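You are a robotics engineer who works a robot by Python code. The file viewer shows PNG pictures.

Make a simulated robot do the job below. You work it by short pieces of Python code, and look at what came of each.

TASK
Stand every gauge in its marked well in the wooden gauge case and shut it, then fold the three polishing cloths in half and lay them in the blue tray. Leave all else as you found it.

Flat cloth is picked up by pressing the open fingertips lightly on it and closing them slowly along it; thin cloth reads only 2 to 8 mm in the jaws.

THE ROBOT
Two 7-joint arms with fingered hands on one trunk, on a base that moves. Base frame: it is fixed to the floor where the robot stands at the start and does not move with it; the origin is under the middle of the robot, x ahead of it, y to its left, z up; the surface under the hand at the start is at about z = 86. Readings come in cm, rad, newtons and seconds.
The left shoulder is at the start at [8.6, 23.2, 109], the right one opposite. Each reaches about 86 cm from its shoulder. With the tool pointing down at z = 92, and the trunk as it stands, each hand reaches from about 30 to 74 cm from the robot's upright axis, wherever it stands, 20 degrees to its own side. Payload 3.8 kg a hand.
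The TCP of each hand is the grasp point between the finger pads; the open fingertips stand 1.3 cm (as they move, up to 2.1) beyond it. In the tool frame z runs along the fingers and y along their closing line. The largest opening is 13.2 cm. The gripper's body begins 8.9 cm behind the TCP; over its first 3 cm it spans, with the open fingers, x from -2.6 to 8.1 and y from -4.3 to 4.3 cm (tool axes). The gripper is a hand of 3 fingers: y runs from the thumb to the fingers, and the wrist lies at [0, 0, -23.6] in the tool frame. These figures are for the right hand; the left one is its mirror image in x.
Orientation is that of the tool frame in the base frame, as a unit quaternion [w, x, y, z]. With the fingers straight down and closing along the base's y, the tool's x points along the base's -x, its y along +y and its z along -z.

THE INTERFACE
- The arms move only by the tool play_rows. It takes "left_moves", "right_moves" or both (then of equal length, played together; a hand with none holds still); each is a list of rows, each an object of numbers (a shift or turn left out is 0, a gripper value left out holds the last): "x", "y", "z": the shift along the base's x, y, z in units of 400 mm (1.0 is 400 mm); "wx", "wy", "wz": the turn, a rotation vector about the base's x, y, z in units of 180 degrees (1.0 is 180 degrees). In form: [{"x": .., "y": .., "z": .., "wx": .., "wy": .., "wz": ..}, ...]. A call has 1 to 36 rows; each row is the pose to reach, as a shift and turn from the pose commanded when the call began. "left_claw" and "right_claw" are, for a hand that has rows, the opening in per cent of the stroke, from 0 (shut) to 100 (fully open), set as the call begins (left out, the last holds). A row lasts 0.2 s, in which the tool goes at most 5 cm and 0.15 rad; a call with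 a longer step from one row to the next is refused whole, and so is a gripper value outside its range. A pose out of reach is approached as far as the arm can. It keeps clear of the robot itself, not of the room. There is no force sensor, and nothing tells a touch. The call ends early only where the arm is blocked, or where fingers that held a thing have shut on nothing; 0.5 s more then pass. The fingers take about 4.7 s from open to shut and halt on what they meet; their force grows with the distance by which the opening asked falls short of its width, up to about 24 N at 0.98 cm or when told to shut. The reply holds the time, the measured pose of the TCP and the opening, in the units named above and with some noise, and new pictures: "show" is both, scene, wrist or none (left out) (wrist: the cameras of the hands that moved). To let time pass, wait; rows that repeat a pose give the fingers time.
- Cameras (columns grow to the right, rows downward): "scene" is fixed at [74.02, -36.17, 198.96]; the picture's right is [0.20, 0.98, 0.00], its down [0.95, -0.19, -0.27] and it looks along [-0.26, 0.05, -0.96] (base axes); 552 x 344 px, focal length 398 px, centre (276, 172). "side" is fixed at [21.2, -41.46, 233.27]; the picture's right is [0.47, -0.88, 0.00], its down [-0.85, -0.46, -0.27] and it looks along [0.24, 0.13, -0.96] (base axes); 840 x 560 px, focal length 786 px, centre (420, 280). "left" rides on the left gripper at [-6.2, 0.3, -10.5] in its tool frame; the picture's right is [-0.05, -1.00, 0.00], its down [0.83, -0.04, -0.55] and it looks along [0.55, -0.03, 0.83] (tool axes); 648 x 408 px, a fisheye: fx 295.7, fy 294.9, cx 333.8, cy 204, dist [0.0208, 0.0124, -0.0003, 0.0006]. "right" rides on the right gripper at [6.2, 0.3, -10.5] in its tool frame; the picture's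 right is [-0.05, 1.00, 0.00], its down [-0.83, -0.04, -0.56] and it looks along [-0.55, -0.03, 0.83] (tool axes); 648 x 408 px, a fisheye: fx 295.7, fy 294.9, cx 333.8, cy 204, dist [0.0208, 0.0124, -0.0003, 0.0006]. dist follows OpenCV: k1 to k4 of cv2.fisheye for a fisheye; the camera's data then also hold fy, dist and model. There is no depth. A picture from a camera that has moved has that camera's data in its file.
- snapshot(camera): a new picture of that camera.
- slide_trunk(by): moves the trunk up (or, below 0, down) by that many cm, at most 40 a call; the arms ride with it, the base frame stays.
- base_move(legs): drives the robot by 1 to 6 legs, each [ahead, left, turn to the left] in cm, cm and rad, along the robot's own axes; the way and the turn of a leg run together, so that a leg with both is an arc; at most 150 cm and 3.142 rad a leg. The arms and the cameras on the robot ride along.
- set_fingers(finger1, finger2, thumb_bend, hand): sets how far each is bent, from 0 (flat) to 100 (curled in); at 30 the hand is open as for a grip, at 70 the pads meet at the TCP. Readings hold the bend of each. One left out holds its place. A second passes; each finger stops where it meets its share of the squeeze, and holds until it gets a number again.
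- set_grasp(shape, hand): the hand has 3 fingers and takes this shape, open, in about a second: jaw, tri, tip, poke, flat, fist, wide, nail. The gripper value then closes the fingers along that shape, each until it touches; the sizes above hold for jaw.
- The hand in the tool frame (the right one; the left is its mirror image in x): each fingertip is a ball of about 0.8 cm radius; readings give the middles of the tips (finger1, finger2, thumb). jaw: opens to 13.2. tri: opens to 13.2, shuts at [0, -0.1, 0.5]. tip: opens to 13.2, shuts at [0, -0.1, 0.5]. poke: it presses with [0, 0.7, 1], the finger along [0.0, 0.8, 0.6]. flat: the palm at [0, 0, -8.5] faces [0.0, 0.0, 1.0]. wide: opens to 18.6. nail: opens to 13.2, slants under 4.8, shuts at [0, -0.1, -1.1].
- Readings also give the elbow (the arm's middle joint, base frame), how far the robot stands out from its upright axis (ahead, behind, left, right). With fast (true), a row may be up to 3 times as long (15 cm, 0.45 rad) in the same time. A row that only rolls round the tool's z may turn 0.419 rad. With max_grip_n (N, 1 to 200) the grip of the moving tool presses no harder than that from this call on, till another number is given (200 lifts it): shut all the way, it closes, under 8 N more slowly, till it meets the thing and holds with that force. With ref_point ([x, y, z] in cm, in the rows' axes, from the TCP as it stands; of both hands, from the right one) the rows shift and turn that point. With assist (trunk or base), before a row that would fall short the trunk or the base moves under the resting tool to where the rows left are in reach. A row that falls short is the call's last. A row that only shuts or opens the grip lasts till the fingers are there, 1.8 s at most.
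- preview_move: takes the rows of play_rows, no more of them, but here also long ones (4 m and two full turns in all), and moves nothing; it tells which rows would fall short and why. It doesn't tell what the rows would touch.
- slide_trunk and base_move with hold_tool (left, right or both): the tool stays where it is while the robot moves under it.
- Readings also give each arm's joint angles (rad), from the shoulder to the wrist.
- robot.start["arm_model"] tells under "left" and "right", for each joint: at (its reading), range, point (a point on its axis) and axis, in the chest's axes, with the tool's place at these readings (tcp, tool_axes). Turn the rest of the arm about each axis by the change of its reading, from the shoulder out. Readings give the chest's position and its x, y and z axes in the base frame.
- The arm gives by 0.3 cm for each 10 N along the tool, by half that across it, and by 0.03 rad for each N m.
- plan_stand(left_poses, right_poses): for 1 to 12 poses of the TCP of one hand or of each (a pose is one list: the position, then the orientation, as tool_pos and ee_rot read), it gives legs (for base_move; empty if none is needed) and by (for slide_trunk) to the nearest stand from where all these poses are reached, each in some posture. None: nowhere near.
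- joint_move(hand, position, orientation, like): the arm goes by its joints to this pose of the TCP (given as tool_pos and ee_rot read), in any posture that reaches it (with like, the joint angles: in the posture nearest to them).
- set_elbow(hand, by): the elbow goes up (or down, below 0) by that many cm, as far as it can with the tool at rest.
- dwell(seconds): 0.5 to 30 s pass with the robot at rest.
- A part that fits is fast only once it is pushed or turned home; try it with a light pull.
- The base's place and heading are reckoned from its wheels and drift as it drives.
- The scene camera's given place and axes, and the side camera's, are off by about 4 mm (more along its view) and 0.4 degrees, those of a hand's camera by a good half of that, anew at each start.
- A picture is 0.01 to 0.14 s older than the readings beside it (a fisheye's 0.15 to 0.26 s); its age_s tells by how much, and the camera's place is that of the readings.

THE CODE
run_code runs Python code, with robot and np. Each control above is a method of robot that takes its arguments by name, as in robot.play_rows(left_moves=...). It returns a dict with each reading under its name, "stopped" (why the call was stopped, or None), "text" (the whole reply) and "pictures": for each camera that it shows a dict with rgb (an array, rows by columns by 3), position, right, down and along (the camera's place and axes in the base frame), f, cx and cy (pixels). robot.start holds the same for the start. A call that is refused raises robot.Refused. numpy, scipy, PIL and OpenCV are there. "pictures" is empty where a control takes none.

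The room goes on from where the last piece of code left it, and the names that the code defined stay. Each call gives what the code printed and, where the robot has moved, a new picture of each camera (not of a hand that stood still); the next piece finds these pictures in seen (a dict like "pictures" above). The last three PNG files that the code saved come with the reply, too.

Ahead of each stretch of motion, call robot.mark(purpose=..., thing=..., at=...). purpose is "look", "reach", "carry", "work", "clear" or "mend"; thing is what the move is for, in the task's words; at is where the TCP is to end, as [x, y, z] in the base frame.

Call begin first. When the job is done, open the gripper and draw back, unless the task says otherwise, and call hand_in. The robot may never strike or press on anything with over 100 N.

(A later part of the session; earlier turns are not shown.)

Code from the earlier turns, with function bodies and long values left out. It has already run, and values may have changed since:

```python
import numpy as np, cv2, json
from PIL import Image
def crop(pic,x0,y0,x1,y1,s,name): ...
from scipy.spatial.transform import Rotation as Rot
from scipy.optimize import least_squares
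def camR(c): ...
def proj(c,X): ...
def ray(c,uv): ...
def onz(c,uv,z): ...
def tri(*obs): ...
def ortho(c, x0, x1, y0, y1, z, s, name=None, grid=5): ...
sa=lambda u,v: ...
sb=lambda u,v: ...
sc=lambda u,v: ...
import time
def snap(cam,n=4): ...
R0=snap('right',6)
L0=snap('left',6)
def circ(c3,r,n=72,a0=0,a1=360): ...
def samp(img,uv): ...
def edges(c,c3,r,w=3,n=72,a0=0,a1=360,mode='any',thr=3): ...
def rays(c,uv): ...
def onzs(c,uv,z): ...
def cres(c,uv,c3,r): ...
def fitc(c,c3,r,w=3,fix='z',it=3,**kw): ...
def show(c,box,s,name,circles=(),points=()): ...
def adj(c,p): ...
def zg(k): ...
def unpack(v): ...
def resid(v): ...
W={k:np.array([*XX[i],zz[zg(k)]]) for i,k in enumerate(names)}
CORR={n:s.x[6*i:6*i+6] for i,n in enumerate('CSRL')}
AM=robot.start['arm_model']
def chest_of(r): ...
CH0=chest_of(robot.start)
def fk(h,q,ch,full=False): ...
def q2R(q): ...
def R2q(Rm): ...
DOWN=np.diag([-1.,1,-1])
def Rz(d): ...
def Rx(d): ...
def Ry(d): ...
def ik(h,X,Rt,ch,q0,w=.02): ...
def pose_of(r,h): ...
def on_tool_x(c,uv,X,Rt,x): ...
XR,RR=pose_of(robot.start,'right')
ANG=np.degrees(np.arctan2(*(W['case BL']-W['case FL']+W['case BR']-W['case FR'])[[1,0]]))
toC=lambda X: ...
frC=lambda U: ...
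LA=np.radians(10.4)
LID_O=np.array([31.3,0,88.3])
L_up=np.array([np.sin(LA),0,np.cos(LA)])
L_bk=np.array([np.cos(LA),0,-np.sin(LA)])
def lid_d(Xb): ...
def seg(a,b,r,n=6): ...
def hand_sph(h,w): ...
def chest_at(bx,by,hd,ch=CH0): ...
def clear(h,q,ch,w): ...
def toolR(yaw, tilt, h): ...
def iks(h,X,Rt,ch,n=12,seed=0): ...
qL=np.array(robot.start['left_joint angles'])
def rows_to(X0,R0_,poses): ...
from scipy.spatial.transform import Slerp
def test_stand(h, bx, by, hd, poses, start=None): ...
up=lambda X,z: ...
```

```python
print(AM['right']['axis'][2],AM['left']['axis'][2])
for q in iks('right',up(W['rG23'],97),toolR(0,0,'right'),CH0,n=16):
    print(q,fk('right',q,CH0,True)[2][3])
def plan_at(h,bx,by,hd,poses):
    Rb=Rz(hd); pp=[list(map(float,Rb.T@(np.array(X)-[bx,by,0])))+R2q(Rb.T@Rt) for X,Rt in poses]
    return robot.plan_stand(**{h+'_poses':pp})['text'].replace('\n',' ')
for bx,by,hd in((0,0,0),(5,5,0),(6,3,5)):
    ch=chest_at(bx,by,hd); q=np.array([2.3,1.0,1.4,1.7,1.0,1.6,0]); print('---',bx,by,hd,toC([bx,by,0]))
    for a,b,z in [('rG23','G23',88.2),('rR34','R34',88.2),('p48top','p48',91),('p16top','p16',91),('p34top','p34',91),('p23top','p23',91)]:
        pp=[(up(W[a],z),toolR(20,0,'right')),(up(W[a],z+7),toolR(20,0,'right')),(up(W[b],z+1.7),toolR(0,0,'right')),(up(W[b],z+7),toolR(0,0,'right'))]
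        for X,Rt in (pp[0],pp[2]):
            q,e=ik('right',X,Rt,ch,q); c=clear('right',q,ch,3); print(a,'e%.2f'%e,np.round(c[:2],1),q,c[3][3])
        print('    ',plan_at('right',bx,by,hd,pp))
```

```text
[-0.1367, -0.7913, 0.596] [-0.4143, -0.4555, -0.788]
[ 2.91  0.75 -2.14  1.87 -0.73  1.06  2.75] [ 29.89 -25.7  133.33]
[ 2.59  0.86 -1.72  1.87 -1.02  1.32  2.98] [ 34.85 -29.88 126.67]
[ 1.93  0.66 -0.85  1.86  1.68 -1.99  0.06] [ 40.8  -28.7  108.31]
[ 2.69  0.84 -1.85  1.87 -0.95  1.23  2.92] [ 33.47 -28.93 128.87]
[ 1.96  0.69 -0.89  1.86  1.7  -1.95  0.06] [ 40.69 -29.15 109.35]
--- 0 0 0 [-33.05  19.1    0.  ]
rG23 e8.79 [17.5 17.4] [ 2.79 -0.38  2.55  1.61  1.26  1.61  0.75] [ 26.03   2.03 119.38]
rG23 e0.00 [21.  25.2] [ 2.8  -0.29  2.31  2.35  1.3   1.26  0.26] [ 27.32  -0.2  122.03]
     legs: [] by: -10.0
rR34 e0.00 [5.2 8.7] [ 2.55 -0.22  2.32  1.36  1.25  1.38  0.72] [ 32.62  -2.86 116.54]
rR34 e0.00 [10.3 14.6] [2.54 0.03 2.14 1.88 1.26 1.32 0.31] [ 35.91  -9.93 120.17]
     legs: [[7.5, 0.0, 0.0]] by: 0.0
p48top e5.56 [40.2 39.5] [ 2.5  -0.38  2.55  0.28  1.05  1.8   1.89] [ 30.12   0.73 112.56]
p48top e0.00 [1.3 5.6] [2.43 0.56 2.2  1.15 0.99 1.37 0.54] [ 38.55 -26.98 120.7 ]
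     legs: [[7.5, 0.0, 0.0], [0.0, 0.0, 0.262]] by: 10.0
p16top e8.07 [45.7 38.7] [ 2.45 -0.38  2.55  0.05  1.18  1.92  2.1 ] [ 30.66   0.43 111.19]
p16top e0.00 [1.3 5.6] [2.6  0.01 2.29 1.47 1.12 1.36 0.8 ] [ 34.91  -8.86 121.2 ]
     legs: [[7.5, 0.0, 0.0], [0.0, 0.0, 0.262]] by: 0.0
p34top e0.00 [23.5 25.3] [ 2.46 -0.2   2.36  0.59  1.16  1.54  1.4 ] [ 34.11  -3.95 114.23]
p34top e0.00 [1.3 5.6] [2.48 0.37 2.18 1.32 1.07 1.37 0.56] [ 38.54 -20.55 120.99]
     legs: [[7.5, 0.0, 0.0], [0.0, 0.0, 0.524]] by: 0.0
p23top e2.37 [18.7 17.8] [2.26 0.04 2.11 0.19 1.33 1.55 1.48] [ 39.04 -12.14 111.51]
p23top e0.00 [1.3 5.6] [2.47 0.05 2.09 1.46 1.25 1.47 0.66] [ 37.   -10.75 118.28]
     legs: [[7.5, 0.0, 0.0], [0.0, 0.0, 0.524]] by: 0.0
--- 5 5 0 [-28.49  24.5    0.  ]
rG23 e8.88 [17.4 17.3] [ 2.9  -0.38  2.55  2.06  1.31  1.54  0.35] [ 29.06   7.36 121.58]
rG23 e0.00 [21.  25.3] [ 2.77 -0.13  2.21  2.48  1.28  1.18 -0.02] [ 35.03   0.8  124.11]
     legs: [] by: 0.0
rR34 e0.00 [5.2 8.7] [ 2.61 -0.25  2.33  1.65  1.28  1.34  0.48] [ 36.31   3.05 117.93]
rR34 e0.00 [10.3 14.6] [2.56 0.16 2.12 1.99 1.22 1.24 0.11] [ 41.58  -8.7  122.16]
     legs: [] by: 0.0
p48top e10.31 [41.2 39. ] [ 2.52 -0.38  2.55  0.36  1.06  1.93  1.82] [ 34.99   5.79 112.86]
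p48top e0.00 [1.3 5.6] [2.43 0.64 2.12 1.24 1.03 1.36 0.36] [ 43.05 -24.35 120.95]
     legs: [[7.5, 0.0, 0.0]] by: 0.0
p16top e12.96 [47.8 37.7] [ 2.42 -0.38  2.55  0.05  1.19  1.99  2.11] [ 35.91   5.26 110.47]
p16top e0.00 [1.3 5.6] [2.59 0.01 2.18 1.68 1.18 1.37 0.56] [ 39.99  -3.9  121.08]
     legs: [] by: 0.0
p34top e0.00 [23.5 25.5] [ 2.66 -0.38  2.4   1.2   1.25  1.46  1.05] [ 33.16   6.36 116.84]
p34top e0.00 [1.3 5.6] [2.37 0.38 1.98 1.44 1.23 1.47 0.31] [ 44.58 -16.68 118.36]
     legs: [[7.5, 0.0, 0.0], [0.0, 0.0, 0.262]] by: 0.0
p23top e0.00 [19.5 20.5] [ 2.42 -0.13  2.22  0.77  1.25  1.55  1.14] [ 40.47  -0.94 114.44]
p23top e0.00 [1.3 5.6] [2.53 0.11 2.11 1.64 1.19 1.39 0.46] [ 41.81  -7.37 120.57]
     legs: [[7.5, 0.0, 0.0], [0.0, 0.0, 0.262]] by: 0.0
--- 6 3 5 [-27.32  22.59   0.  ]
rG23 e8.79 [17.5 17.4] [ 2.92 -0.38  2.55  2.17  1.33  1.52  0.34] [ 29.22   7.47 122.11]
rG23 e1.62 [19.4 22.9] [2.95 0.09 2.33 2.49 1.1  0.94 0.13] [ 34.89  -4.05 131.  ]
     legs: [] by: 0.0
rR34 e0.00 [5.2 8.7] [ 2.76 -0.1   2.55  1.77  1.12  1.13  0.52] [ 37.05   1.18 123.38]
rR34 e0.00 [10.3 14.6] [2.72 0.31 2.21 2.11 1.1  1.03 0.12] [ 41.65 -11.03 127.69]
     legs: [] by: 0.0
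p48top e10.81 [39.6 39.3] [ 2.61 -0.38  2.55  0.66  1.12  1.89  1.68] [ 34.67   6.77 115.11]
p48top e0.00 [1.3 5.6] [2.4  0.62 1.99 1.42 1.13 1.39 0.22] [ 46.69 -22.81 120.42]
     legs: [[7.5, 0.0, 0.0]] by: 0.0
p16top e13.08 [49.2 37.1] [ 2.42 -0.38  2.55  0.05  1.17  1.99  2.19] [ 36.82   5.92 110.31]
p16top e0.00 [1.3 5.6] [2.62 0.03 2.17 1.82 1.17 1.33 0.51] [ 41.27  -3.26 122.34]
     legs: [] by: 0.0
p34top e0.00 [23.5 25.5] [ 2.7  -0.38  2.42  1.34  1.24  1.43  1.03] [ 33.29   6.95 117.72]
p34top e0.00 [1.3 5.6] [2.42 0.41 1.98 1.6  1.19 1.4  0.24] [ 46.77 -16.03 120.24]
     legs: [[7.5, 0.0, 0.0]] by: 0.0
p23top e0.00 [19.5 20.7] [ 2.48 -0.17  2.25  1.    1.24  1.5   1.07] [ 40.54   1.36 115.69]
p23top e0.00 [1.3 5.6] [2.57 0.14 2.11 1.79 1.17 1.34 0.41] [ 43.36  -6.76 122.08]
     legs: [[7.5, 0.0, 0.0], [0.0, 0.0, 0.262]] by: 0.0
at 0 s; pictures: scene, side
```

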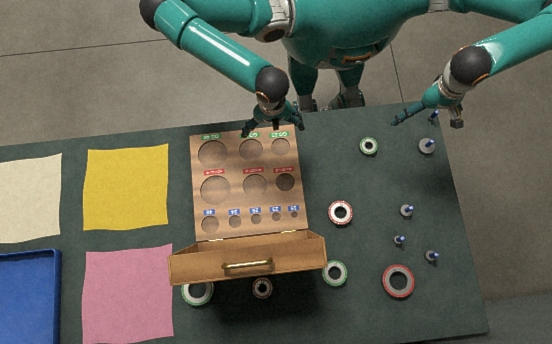

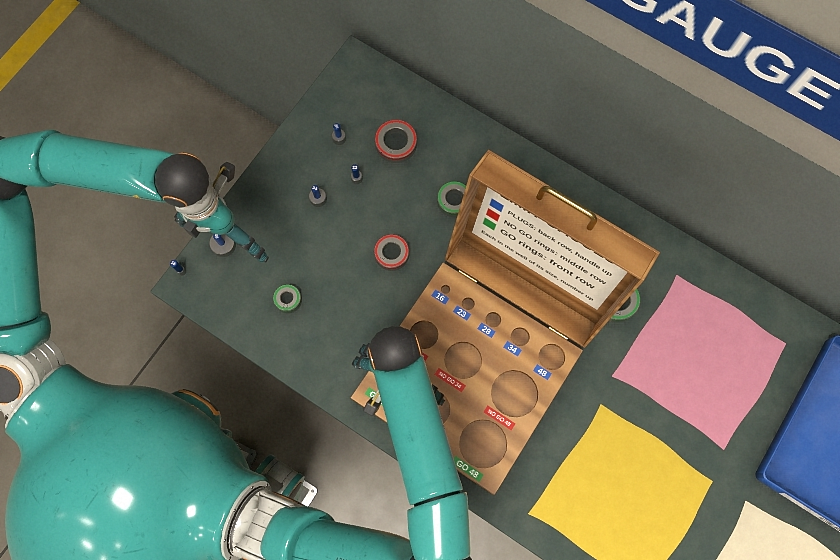

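```python
seq=[('rG23','G23',88.2,-20,-45),('rR34','R34',88.2,-20,-45),('p16top','p16',91,-20,-80),('p23top','p23',91,-50,-80),('p34top','p34',91,-40,-80),('p48top','p48',91,-20,-90),('p28top','p28',91,-50,-80)]
t=time.time()
for bx,by,hd in((4,-31,-5),(4,-29,-3),(4.5,-27,-7)):
    ch=chest_at(bx,by,hd); q=qL.copy(); print('---',bx,by,hd,toC([bx,by,0]))
    for a,b,z,y1,y2 in seq:
        pp=[(up(W[a],98),toolR(y1,0,'left')),(up(W[a],z),toolR(y1,0,'left')),(up(W[a],98),toolR(y1,0,'left')),(up(W[b],98),toolR(y2,0,'left')),(up(W[b],z+1.7),toolR(y2,0,'left'))]
        for X,Rt in (pp[1],pp[4]):
            q,e=ik('left',X,Rt,ch,q); c=clear('left',q,ch,3); print(a,'e%.2f'%e,q,c[3][3],end=' | ')
        print('\n   ',test_stand('left',bx,by,hd,pp).split('\n')[0][:200])
print(time.time()-t)
```

```text
--- 4 -31 -5 [-26.45 -11.45   0.  ]
rG23 e0.00 [ 2.22  1.91 -1.73  2.39 -1.38  1.39 -0.93] [ 23.49  21.52 116.66] | rG23 e0.00 [ 2.37  1.01 -1.58  2.35 -1.28  1.28 -0.49] [ 42.85   1.27 121.29] | 
    every row is in reach
rR34 e0.00 [ 2.2   1.22 -1.69  1.7  -1.3   1.37 -0.94] [ 41.06   8.27 117.11] | rR34 e0.00 [ 2.33  0.72 -1.59  1.79 -1.25  1.35 -0.76] [ 45.31  -7.44 119.21] | 
    every row is in reach
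p16top e0.00 [ 2.14  2.43 -1.69  2.09 -1.37  1.56 -1.73] [  7.16  22.34 114.33] | p16top e0.00 [ 2.25  0.93 -1.54  1.59 -1.26  1.49 -1.76] [ 44.7   -0.59 117.92] | 
    every row is in reach
p23top e0.00 [ 2.1   1.2  -1.61  1.06 -1.28  1.53 -2.05] [ 41.74   8.18 115.  ] | p23top e0.00 [ 2.27  0.78 -1.54  1.5  -1.25  1.49 -1.71] [ 45.56  -5.1  117.88] | 
    every row is in reach
p34top e0.00 [ 2.13  1.5  -1.66  1.46 -1.29  1.48 -1.79] [ 35.2   15.27 116.47] | p34top e0.00 [ 2.33  0.44 -1.54  1.15 -1.22  1.51 -1.7 ] [ 44.94 -16.45 117.22] | 
    every row is in reach
p48top e0.00 [ 2.14  2.13 -1.69  1.96 -1.34  1.51 -1.57] [ 16.47  22.92 115.82] | p48top e0.00 [ 2.35  0.17 -1.51  0.79 -1.23  1.57 -1.95] [ 42.14 -24.41 115.45] | 
    every row is in reach
p28top e0.92 [ 2.05  0.88 -1.63  0.19 -1.27  1.61 -2.6 ] [ 46.07  -0.53 111.41] | p28top e0.00 [ 2.31  0.62 -1.56  1.35 -1.22  1.48 -1.69] [ 45.65 -10.48 118.03] | 
    left hand would fall short: row 1, 2, 3 (row 1: the arm is stretched; short by 3.5 cm and 0.052 rad; another posture of the arm reaches the last pose; with assist the robot looks for a place from whic
--- 4 -29 -3 [-26.62  -9.46   0.  ]
rG23 e0.00 [ 2.21  1.79 -1.69  2.38 -1.38  1.37 -0.85] [ 25.4   22.83 117.16] | rG23 e0.00 [ 2.37  0.9  -1.55  2.27 -1.28  1.29 -0.49] [ 42.88   1.34 121.  ] | 
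    every row is in reach
rR34 e0.00 [ 2.19  1.11 -1.66  1.64 -1.3   1.38 -0.92] [ 41.51   8.7  116.8 ] | rR34 e0.00 [ 2.33  0.62 -1.56  1.69 -1.25  1.37 -0.78] [ 44.71  -7.38 118.62] | 
    every row is in reach
p16top e0.00 [ 2.15  2.36 -1.68  2.14 -1.36  1.55 -1.65] [  7.5   24.9  114.65] | p16top e0.00 [ 2.26  0.81 -1.53  1.5  -1.26  1.49 -1.76] [ 44.52  -0.67 117.74] | 
    every row is in reach
p23top e0.00 [ 2.11  1.1  -1.6   1.02 -1.28  1.54 -2.03] [ 41.96   8.87 114.85] | p23top e0.00 [ 2.28  0.67 -1.53  1.39 -1.25  1.5  -1.73] [ 45.04  -5.31 117.59] | 
    every row is in reach
p34top e0.00 [ 2.14  1.41 -1.65  1.45 -1.28  1.48 -1.75] [ 35.71  16.45 116.49] | p34top e0.00 [ 2.34  0.3  -1.53  0.99 -1.22  1.53 -1.75] [ 43.38 -17.14 116.53] | 
    every row is in reach
p48top e0.00 [ 2.16  2.05 -1.69  1.99 -1.34  1.5  -1.5 ] [ 17.13  25.11 116.09] | p48top e0.00 [ 2.37 -0.04 -1.51  0.44 -1.21  1.62 -2.11] [ 38.33 -26.85 113.93] | 
    left hand would fall short: row 4 (row 4: the arm is stretched; short by 0.4 cm and 0.0 rad; another posture of the arm reaches the last pose; with assist the robot looks for a place from which the ro
p28top e1.07 [ 2.06  0.81 -1.61  0.19 -1.28  1.61 -2.56] [ 45.56   0.59 111.42] | p28top e0.00 [ 2.32  0.5  -1.54  1.23 -1.23  1.5  -1.72] [ 44.75 -10.83 117.44] | 
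    left hand would fall short: row 1, 2, 3 (row 1: the arm is stretched; short by 3.7 cm and 0.07 rad; another posture of the arm reaches the last pose; with assist the robot looks for a place from which
--- 4.5 -27 -7 [-26.29  -7.43   0.  ]
rG23 e0.00 [ 2.22  1.86 -1.7   2.46 -1.38  1.38 -0.77] [ 27.44  24.14 116.98] | rG23 e0.00 [ 2.37  0.91 -1.56  2.29 -1.28  1.28 -0.41] [ 45.29   0.7  121.21] | 
    every row is in reach
rR34 e0.00 [ 2.2   1.18 -1.68  1.73 -1.3   1.36 -0.84] [ 43.43  10.02 117.15] | rR34 e0.00 [ 2.33  0.65 -1.57  1.72 -1.25  1.36 -0.71] [ 46.64  -7.31 118.83] | 
    every row is in reach
p16top e0.00 [ 2.15  2.49 -1.67  2.22 -1.36  1.57 -1.62] [  7.69  25.83 113.91] | p16top e0.00 [ 2.25  0.87 -1.53  1.57 -1.27  1.49 -1.69] [ 46.62   0.27 117.78] | 
    every row is in reach
p23top e0.00 [ 2.11  1.23 -1.6   1.18 -1.29  1.52 -1.93] [ 43.03  11.63 115.35] | p23top e0.00 [ 2.28  0.73 -1.53  1.45 -1.26  1.49 -1.65] [ 47.08  -4.49 117.72] | 
    every row is in reach
p34top e0.00 [ 2.14  1.52 -1.65  1.57 -1.29  1.47 -1.67] [ 36.77  18.54 116.7 ] | p34top e0.00 [ 2.33  0.36 -1.53  1.04 -1.22  1.52 -1.69] [ 45.23 -16.32 116.7 ] | 
    every row is in reach
p48top e0.00 [ 2.15  2.17 -1.67  2.09 -1.34  1.51 -1.45] [ 17.65  26.56 115.69] | p48top e0.00 [ 2.36  0.03 -1.51  0.54 -1.23  1.61 -2.02] [ 40.48 -25.4  114.3 ] | 
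    every row is in reach
p28top e0.00 [ 2.06  1.   -1.6   0.47 -1.28  1.61 -2.4 ] [ 46.49   5.45 112.62] | p28top e0.00 [ 2.3   0.56 -1.53  1.28 -1.24  1.5  -1.65] [ 46.76 -10.02 117.4 ] | 
    left hand would fall short: row 1, 3 (row 1: the arm is stretched; short by 0.7 cm and 0.017 rad; another posture of the arm reaches the last pose; with assist the robot looks for a place from which t
6.1527674198150635
at 0 s; pictures: scene, side
```

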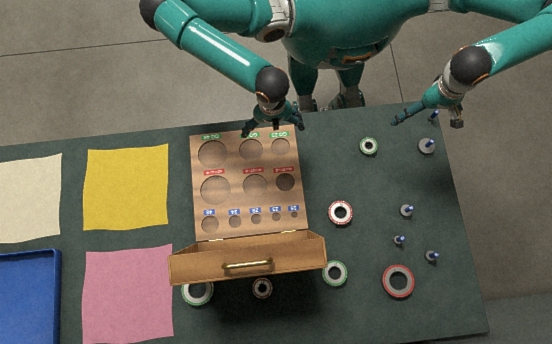

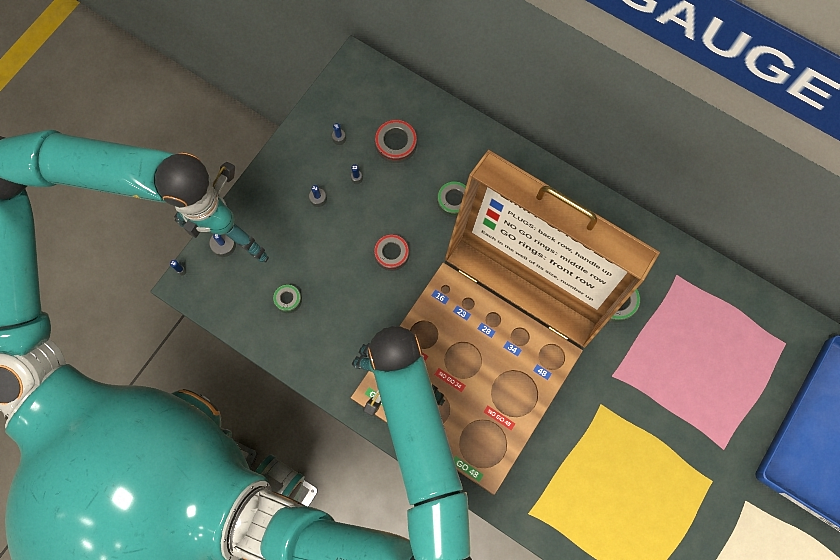

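```python
ST={'r':robot.start}
def brief(r,hs=('left','right')):
    s='t=%.1f stop=%s base=%s chest=%s'%(r['time'],r['stopped'],r.get('robot x, y, heading'),r.get('chest position'))
    for h in hs:
        if h+'_tool_pos' in r: s+='\n %s pos %s w %.2f q %s elb %s'%(h,r[h+'_tool_pos'],r[h+'_grip_width'],np.round(r[h+'_joint angles'],2).tolist(),r[h+'_elbow'])
    print(s)
def drive(x,y,hd_deg):
    bx,by,bh=ST['r']['robot x, y, heading']; dth=np.radians(hd_deg)-bh
    d=Rz(-np.degrees(bh+dth/2))@np.array([x-bx,y-by,0]); 
    if abs(dth)>1e-3: d*= (dth/2)/np.sin(dth/2)
    return [float(d[0]),float(d[1]),float(dth)]
robot.mark(purpose='reach',thing='GO 23 ring gauge',at=[42.0,-1.5,88.0])
r=robot.base_move(legs=[drive(4,-31,-5)]); ST['r']=r; print(r['text'])
L1=snap('left',4); R1=snap('right',4)
crop(L1,0,0,648,408,2,'a.png');crop(R1,0,0,648,408,2,'b.png')
```

```text
time: 3.6
left_tool_pos: [48.0, -28.04, 108.14]
left_ee_rot: [0.0, 0.043, 0.999, 0.002]
left_grip_width: 13.18
left_shape: jaw
left_bend: [30.0, 30.0, 30.0]
left_fingertips: [[-1.14, 7.42, 0.5], [1.17, 7.36, 0.44], [0.03, -7.5, 0.45]]
left_joint angles: [2.552, 1.031, -1.435, 1.738, -0.991, 1.707, -0.271]
left_elbow: [40.2, 0.19, 126.19]
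right_tool_pos: [37.62, -64.45, 102.7]
right_ee_rot: [-0.003, 0.045, 0.999, -0.002]
right_grip_width: 13.18
right_shape: jaw
right_bend: [30.0, 30.0, 30.0]
right_fingertips: [[1.16, 7.39, 0.56], [-1.23, 7.48, 0.49], [-0.02, -7.53, 0.42]]
right_joint angles: [0.387, 2.241, 0.461, 2.073, 2.276, -1.525, -0.796]
right_elbow: [13.3, -81.52, 125.99]
trunk travel left (down, up): [-37.3, 10.9]
robot x, y, heading: [3.79, -31.79, -0.095]
stands out: [52.0, 28.0, 41.0, 57.0]
chest position: [7.93, -32.1, 107.21]
chest axes: [[0.8871, -0.0844, -0.4537], [0.0949, 0.9955, 0.0002], [0.4517, -0.0433, 0.8911]]
at 4 s; pictures: scene, right, left, side, a.png, b.png
```

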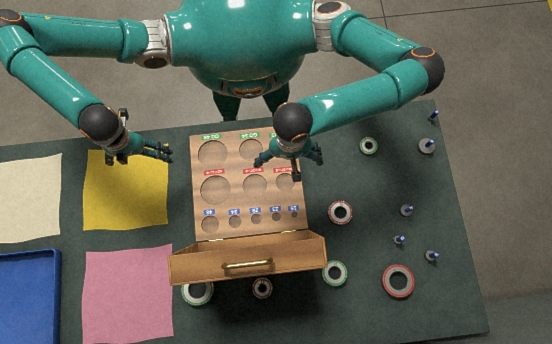

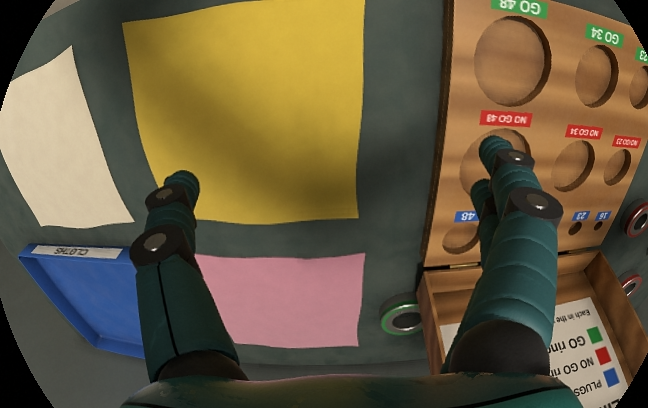

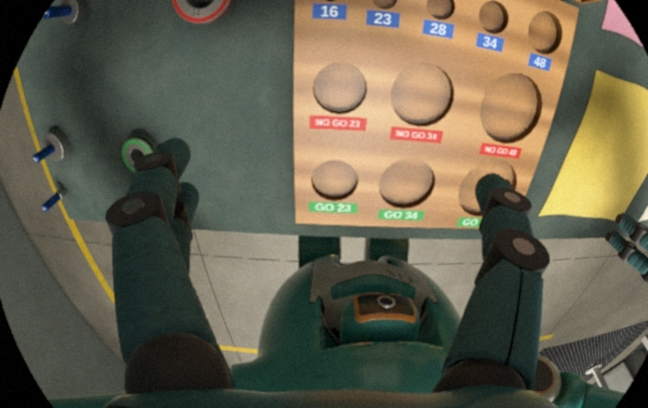

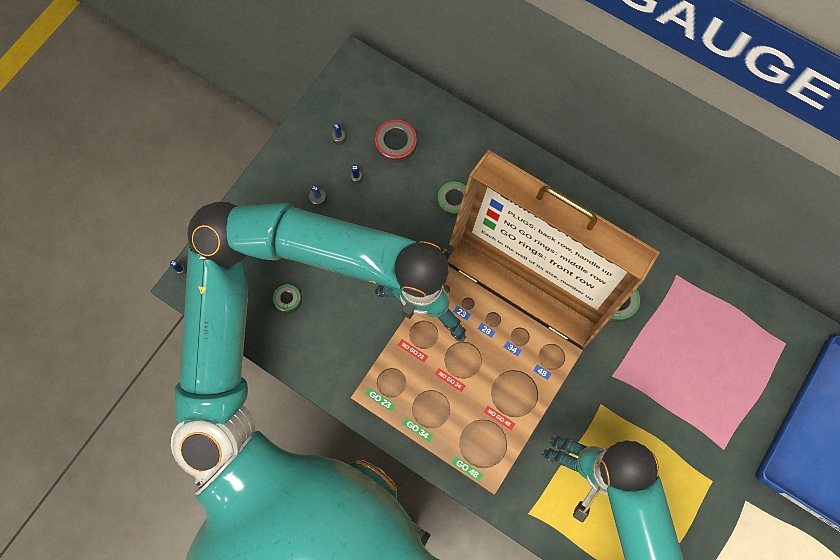

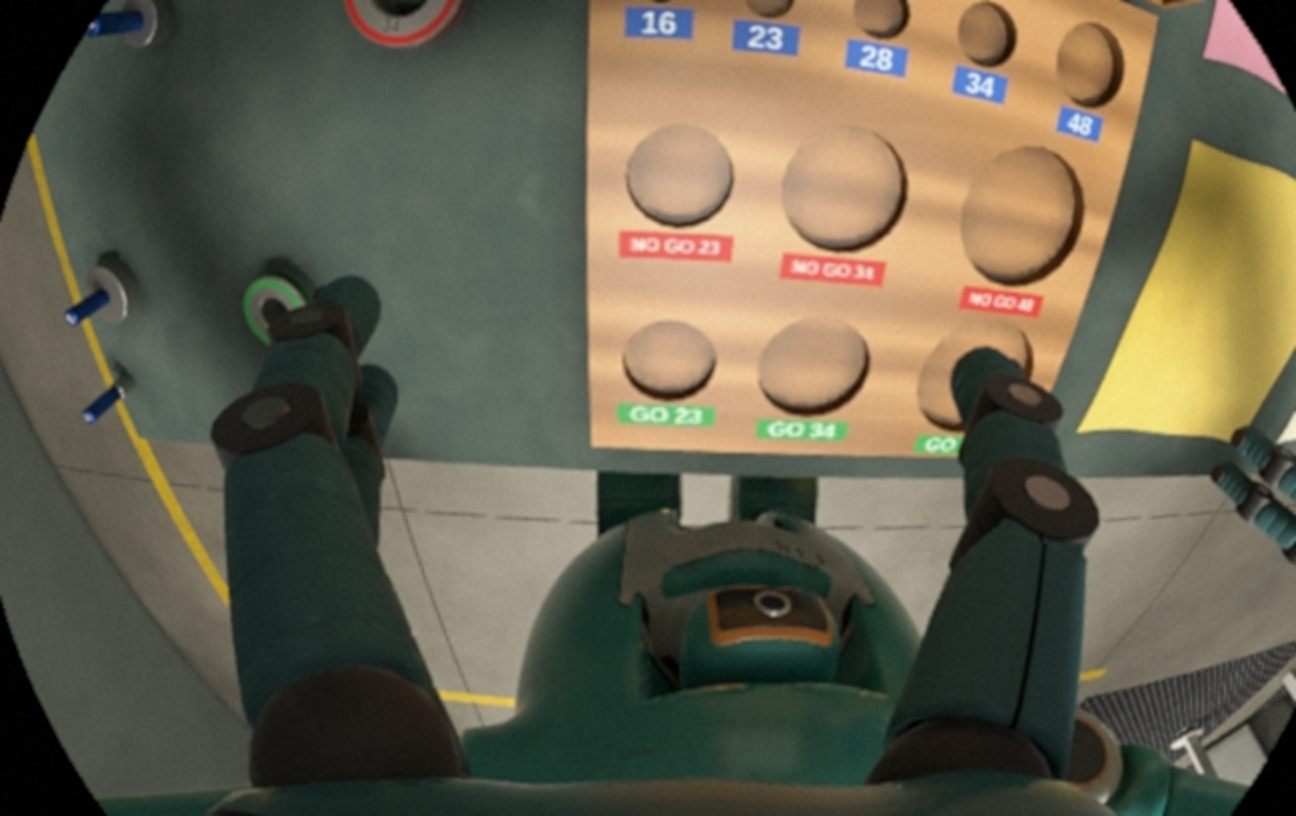

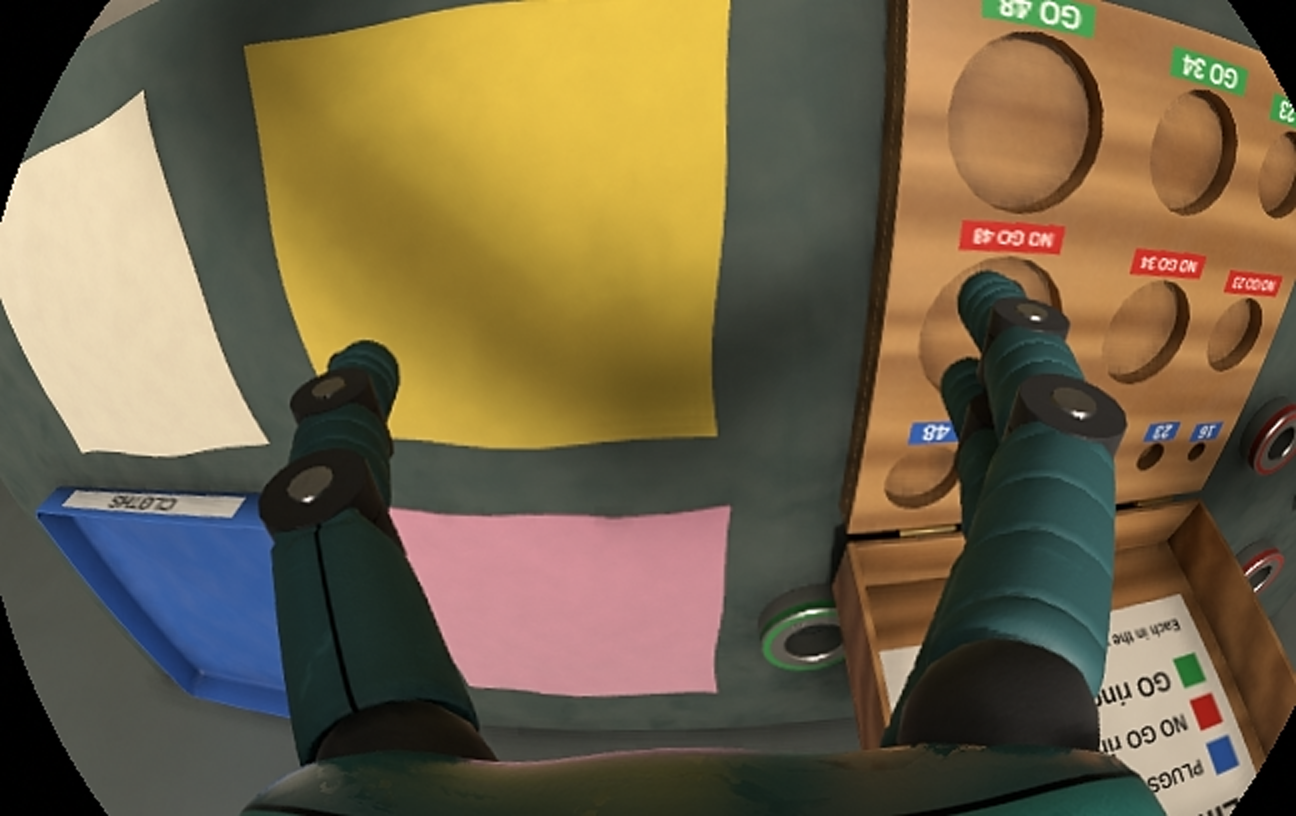

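```python
WR={'G23':2.72,'R23':2.72,'G34':3.48,'R34':3.48,'G48':4.34,'R48':4.34,'p16':.855,'p23':1.215,'p28':1.465,'p34':1.765,'p48':2.465}
def fit_case(c,wells,p0=None,w=5,occ=None,prior=(1.,.01),verbose=True,ws=None):
    p=np.zeros(6) if p0 is None else np.array(p0,float); dr=0
    for wi in (ws or (w,w/2,1.5,1.2)):
        cc=adj(c,p); E={}
        for k in wells:
            uv=edges(cc,W[k],WR[k]+dr,wi,mode='up',thr=2.5,n=int(40+20*WR[k]))
            if occ is not None and len(uv): uv=uv[~occ(uv)]
            if len(uv)>5: E[k]=uv
        def f(v):
            cc=adj(c,v[:6]); return np.r_[np.concatenate([cres(cc,uv,W[k],WR[k]+v[6]) for k,uv in E.items()]),v[:3]/prior[0]*.3,v[3:6]/prior[1]*.3,v[6]/.03*.3]
        s=least_squares(f,np.r_[p,dr],loss='cauchy',f_scale=max(.3,wi/5),x_scale=[1,1,1,.03,.03,.03,.3]); p=s.x[:6]; dr=s.x[6]
    e=s.fun[:-7]; ok=abs(e)<.7
    if verbose: print('case fit d',p[:3],'deg',np.degrees(p[3:]),'dr %.3f n %d/%d rms %.2f'%(dr,ok.sum(),len(e),np.sqrt(np.mean(e[ok]**2))))
    cc=adj(c,p); cc['E']=E; cc['p']=p; return cc
allw=list(WR)
L1c=fit_case(L1,['G23','G34','R23','R34','R48','p28','p34','p48'],p0=CORR['L'],w=9)
R1c=fit_case(R1,['G48','G34','R23','R34','p16','p23','G23'],p0=CORR['R'],w=9)
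L0c=fit_case(L0,['G23','G34','R23','p16'],p0=CORR['L'],w=2)
R0c=fit_case(R0,['G23','G34','G48','R23','R34','p16','p23','p28','p34'],p0=CORR['R'],w=2)
show(L1c,(280,0,600,240),4,'a.png',circles=[(W[k],WR[k]) for k in allw]);
show(R1c,(400,0,648,280),4,'b.png',circles=[(W[k],WR[k]) for k in allw]);
S1=adj(snap('side',3),CORR['S'])
for k in allw:
    f=fitc(S1,W[k],WR[k],w=2,mode='up',thr=2)
    if f: print(k,f['c']-W[k],round(f['r'],3),f['n'])
```

```text
case fit d [-0.03  0.76 -0.19] deg [-0.41  0.19 -0.2 ] dr -0.009 n 684/700 rms 0.24
case fit d [0.53 0.23 0.25] deg [ 0.37 -0.33  0.37] dr -0.009 n 602/604 rms 0.18
case fit d [-0.39  0.16 -0.14] deg [-0.2   0.06 -0.51] dr -0.049 n 346/350 rms 0.16
case fit d [ 0.07 -0.03  0.26] deg [ 0.38 -0.2   0.03] dr -0.006 n 786/792 rms 0.20
G23 [-0.01  0.01  0.  ] 2.749 72
R23 [-0.01  0.    0.  ] 2.741 72
G34 [-0.01  0.01  0.  ] 3.507 72
R34 [ 0. -0.  0.] 3.507 70
G48 [-0.02  0.02  0.  ] 4.349 72
R48 [-0.01  0.01  0.  ] 4.347 72
p16 [ 0.08 -0.05  0.  ] 0.811 46
p23 [0.02 0.01 0.  ] 1.227 72
p28 [0.01 0.   0.  ] 1.484 72
p34 [0.01 0.   0.  ] 1.79 70
p48 [0.01 0.01 0.  ] 2.49 71
at 4 s; pictures: a.png, b.png
```

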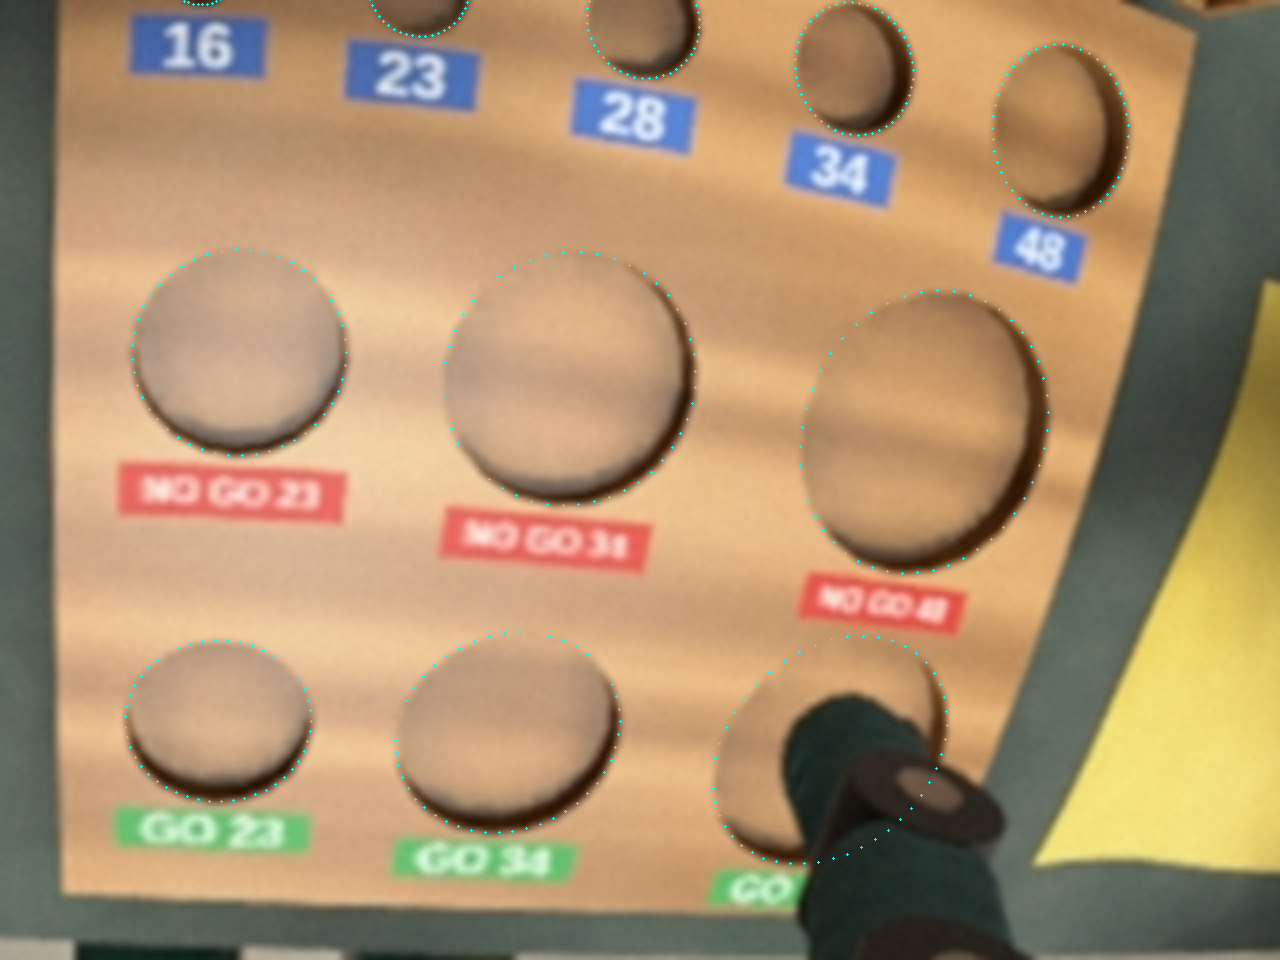

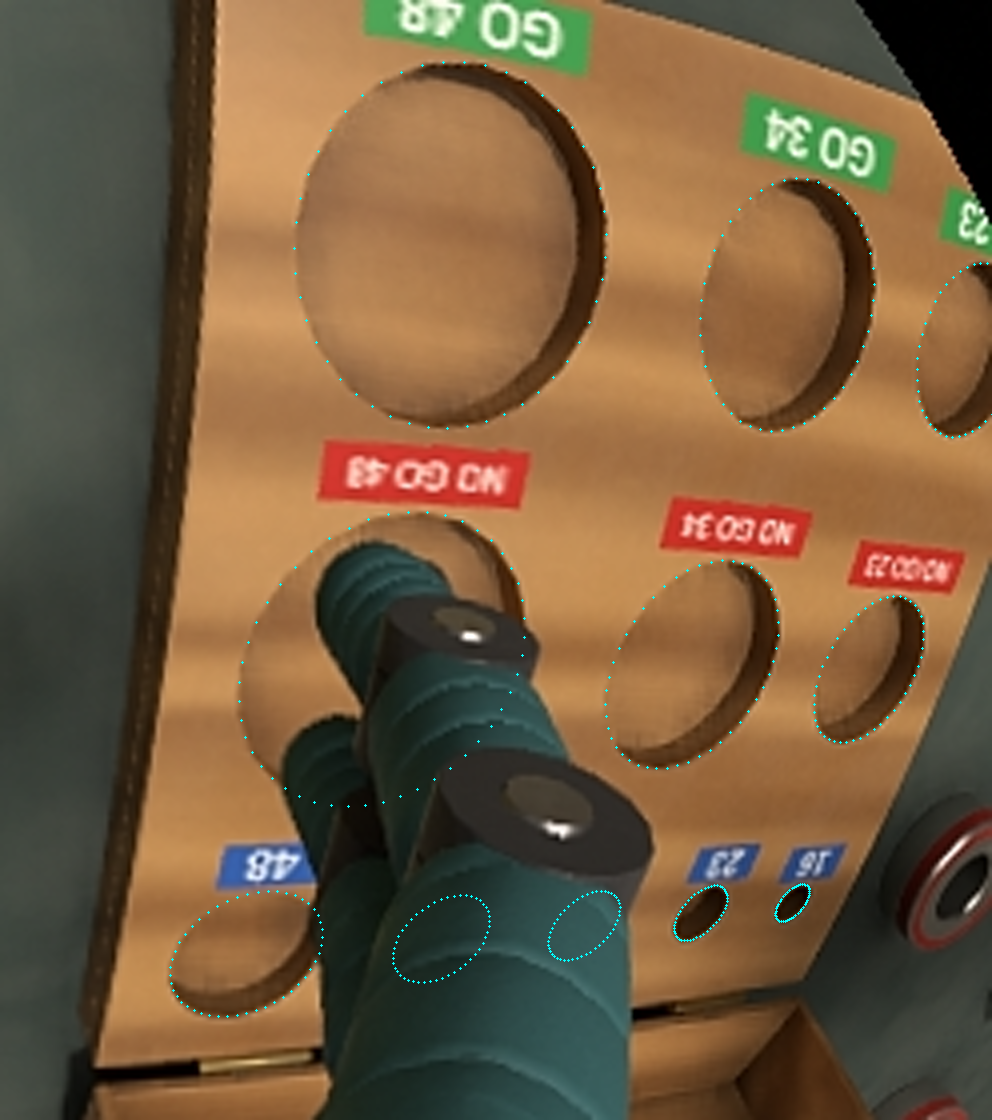

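```python
CMD={h:pose_of(ST['r'],h) for h in('left','right')}
def resync(hs=('left','right')):
    for h in hs: CMD[h]=pose_of(ST['r'],h)
def dense(X0,R0_,wps,rnd=3.):
    Xs=[np.array(X0,float)]+[np.array(w[0],float) for w in wps]; Rs=[R0_]
    for w in wps: Rs.append(Rs[-1] if len(w)<2 or w[1] is None else w[1])
    RR_=Rot.from_matrix(np.array(Rs))
    L=[max(np.linalg.norm(Xs[i+1]-Xs[i]),30*(RR_[i+1]*RR_[i].inv()).magnitude(),1e-4) for i in range(len(wps))]
    s=np.r_[0,np.cumsum(L)]; ss=np.linspace(0,s[-1],max(int(s[-1]/.05),20)+1)
    Xd=np.stack([np.interp(ss,s,[x[k] for x in Xs]) for k in range(3)],1); Qd=Slerp(s,RR_)(ss).as_quat()
    for i in range(1,len(Qd)):
        if Qd[i]@Qd[i-1]<0: Qd[i]*=-1
    A=np.c_[Xd,Qd]
    if len(wps)>1 and rnd>0:
        n=min(int(rnd/(ss[1]-ss[0])),len(A)//2-1); B=np.r_[2*A[0]-A[n:0:-1],A,2*A[-1]-A[-2:-n-2:-1]]
        k=np.hanning(2*n+1); k/=k.sum(); A=np.stack([np.convolve(B[:,j],k,'valid') for j in range(7)],1)
    return ss,A
def path(h,wps,v=4.,acc=1.3,vend=None,rnd=3.,n=None,start=None):
    ss,A=dense(*(start or CMD[h]),wps,rnd); S=ss[-1]
    vv=np.minimum(v,np.minimum(np.sqrt(2*acc*(ss+.1)),np.sqrt(2*(vend or acc)*(S-ss+.05))))
    T=np.r_[0,np.cumsum(np.diff(ss)/((vv[1:]+vv[:-1])/2))]; N=n or max(1,int(np.ceil(T[-1])))
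    sq=np.interp(np.linspace(0,T[-1],N+1)[1:],T,ss); B=np.stack([np.interp(sq,ss,A[:,j]) for j in range(7)],1)
    return [(b[:3],Rot.from_quat(b[3:]).as_matrix()) for b in B]
def play(pl,claw=None,hold=0,quiet=False,**kw):
    # pl: {hand: poses}
    N=max(len(p) for p in pl.values())+hold; pl={h:list(p)+[p[-1]]*(N-len(p)) for h,p in pl.items()}
    for i in range(0,N,36):
        a=dict(kw)
        for h,p in pl.items():
            a[h+'_moves']=rows_to(*CMD[h],p[i:i+36])
            cl=claw.get(h) if isinstance(claw,dict) else claw
            if cl is not None and i==0: a[h+'_claw']=float(np.clip(cl/13.2*100,0,100))
        r=robot.play_rows(**a); ST['r']=r
        for h,p in pl.items(): CMD[h]=p[i:i+36][-1]
        bad=r['stopped'] or any(np.linalg.norm(np.array(r[h+'_tool_pos'])-CMD[h][0])>1. for h in pl)
        if bad:
            print('!!',r['text'][:600]); resync(list(pl)); ST['bad']=True; return r
    ST['bad']=False
    if not quiet:
        brief(r,list(pl))
        for h in pl:
            X,Rt=pose_of(r,h); print('  err',X-CMD[h][0],np.degrees(Rot.from_matrix(Rt@CMD[h][1].T).as_rotvec()),'tips',r[h+'_fingertips'])
    return r
def go(h,wps,claw=None,hold=0,v=4.,acc=1.3,vend=None,rnd=3.,n=None,**kw):
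    return play({h:path(h,wps,v,acc,vend,rnd,n)},claw,hold,**kw)
def prev(h,wps,rnd=3.):
    p=path(h,wps,rnd=rnd); idx=np.unique(np.linspace(0,len(p)-1,min(len(p),36)).round().astype(int))
    return robot.preview_move(**{h+'_moves':rows_to(*CMD[h],[p[i] for i in idx])})['text'].split('\n')[0]
OFF={'left':np.array([-.05,.7,-.17]),'right':np.array([.55,.3,.27])}  # map = told + OFF
TL=lambda yaw,tilt=0:toolR(yaw,tilt,'left')
T=W['rG23']-OFF['left']
wp=[(up(T,93.5),TL(-20))]
print(prev('left',wp+[(up(T,88.2),None)]))
robot.mark(purpose='reach',thing='GO 23 ring gauge',at=[float(T[0]),float(T[1]),88.2])
r=go('left',[(up(T+[1,-6,0],99),TL(-17))]+wp,claw=8.0,rnd=5)
L2=snap('left',4)
def tips_overlay(c,h,box,s,name,circles=()):
    im=show(c,box,s,None,circles); X,Rt=pose_of(ST['r'],h)
    for tp in ST['r'][h+'_fingertips']:
        p=X+Rt@np.array(tp); d=p-c['position']; d/=np.linalg.norm(d); e1=np.cross(d,[0,1,.3]); e1/=np.linalg.norm(e1); e2=np.cross(d,e1)
        a=np.linspace(0,2*np.pi,40); uv=proj(c,p+.8*(np.outer(np.cos(a),e1)+np.outer(np.sin(a),e2)))
        for q in (uv-box[:2]+.5)*s-.5: cv2.circle(im,(int(q[0]),int(q[1])),1,(255,255,0),-1)
    Image.fromarray(im).save(name)
tips_overlay(L2,'left',(170,40,500,280),4,'a.png',[(W['rG23']-OFF['left'],2.65)])
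```

```text
every row is in reach
t=6.3 stop=None base=[3.79, -31.81, -0.095] chest=[7.96, -32.09, 107.22]
 left pos [42.09, -2.2, 93.47] w 7.94 q [2.16, 1.93, -1.48, 2.35, -1.24, 1.54, -0.95] elb [22.9, 20.78, 117.08]
  err [ 0.06 -0.02 -0.03] [-0.02 -0.11 -0.15] tips [[-1.18, 4.73, 0.44], [1.21, 4.69, 0.47], [0.03, -4.96, 0.41]]
at 6 s; pictures: scene, left, side, a.png
```

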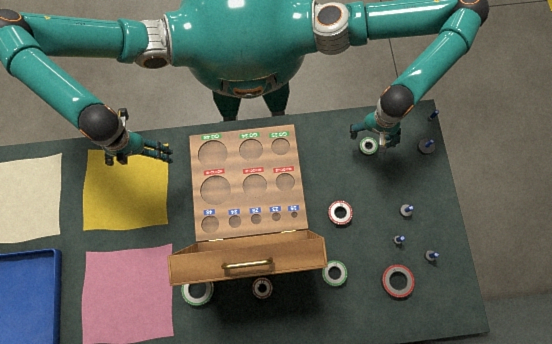

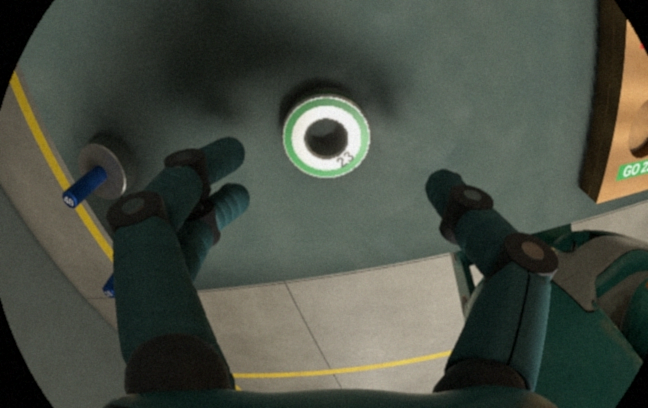

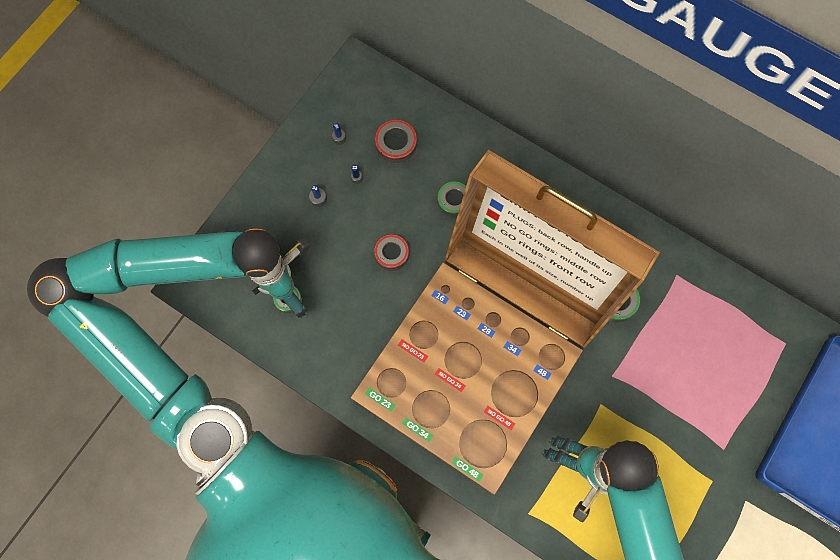

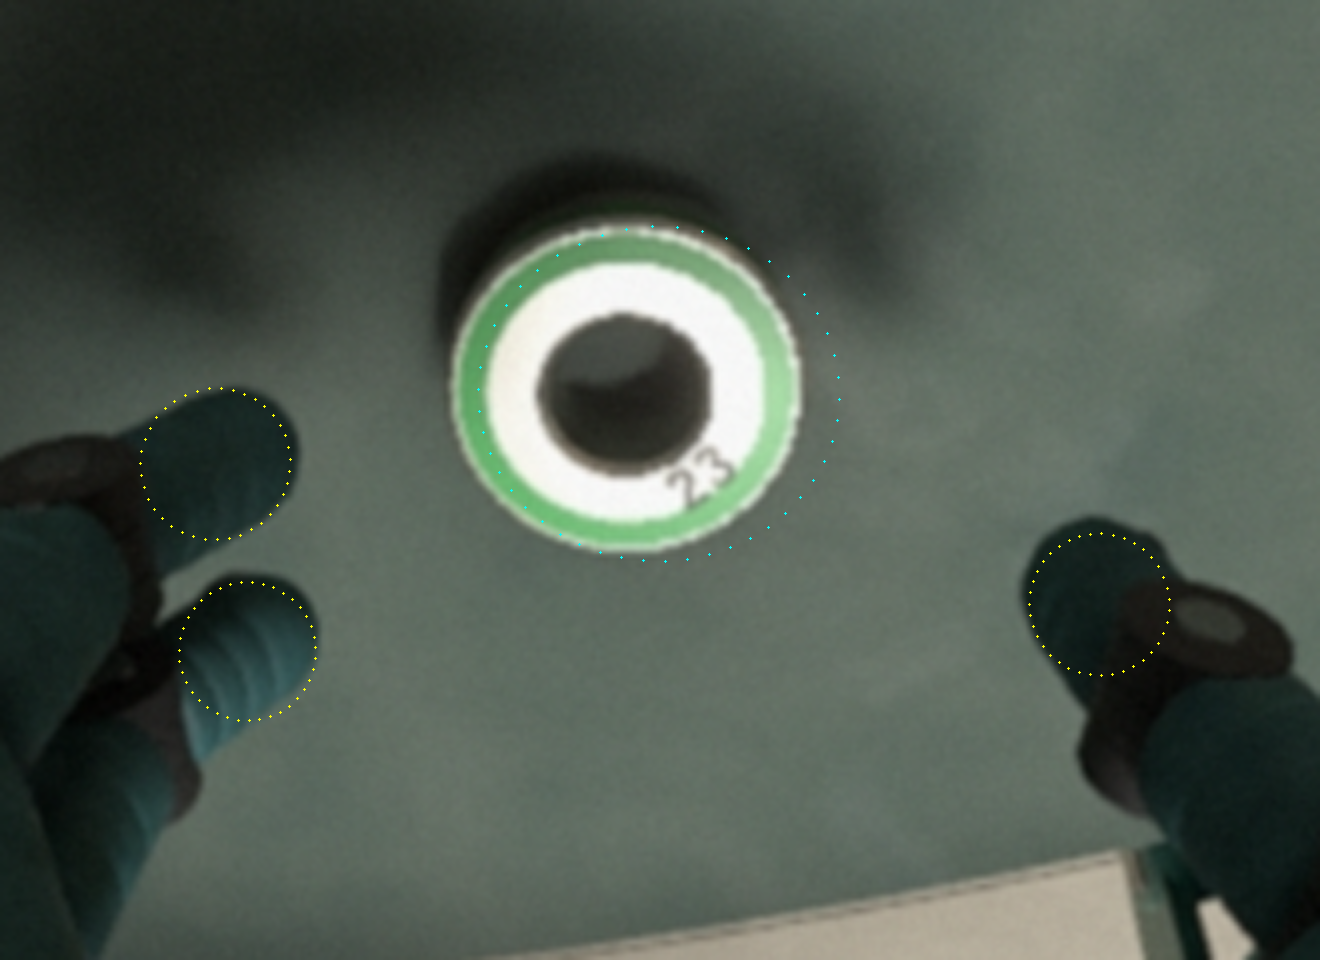

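```python
def ring_meas(c,guess,Ro,z,col='G',w=8,verbose=True):
    # the boundary between the bare top and the coloured band is a flat circle
    m=(-1,1,0) if col=='G' else (1,-1,0)
    g=np.array([guess[0],guess[1],z]); 
    b=fitc(c,g,Ro_bore[Ro]+.1,w=w,mode='up',thr=3)
    f=fitc(c,b['c'],Ro_band[Ro],w=3,mode=m,thr=2)
    if verbose: print('bore',b['c'],'%.3f'%b['r'],b['n'],'band',f['c'],'%.3f'%f['r'],f['n'],'%.2f'%f['rms'])
    return f
Ro_bore={2.66:1.15,3.42:1.7,4.28:2.4}; Ro_band={2.66:2.1,3.42:2.8,4.28:3.55}
f=ring_meas(L2,T+[.2,.4,0],2.66,87.75)
o=fitc(L2,f['c']-[0,0,.2],2.62,w=2,mode='down',a0=80,a1=240); print(o['c'],o['r'])
o2=fitc(L2,f['c'],2.45,w=2,mode=(1,-1,0)); print(o2['c'],o2['r'])
show(L2,(270,75,385,190),9,'a.png',points=[f['uv'],o['uv'],o2['uv']]);
X,Rt=pose_of(ST['r'],'left'); print('in tool',Rt.T@(f['c']-X))
```

```text
bore [42.26 -1.73 87.75] 1.277 72 band [42.26 -1.73 87.75] 2.044 69 0.26
[42.17 -1.7  87.55] 2.6027578681663908
[42.26 -1.74 87.75] 2.4554112278502207
in tool [0.02 0.5  5.72]
at 6 s; pictures: a.png
```

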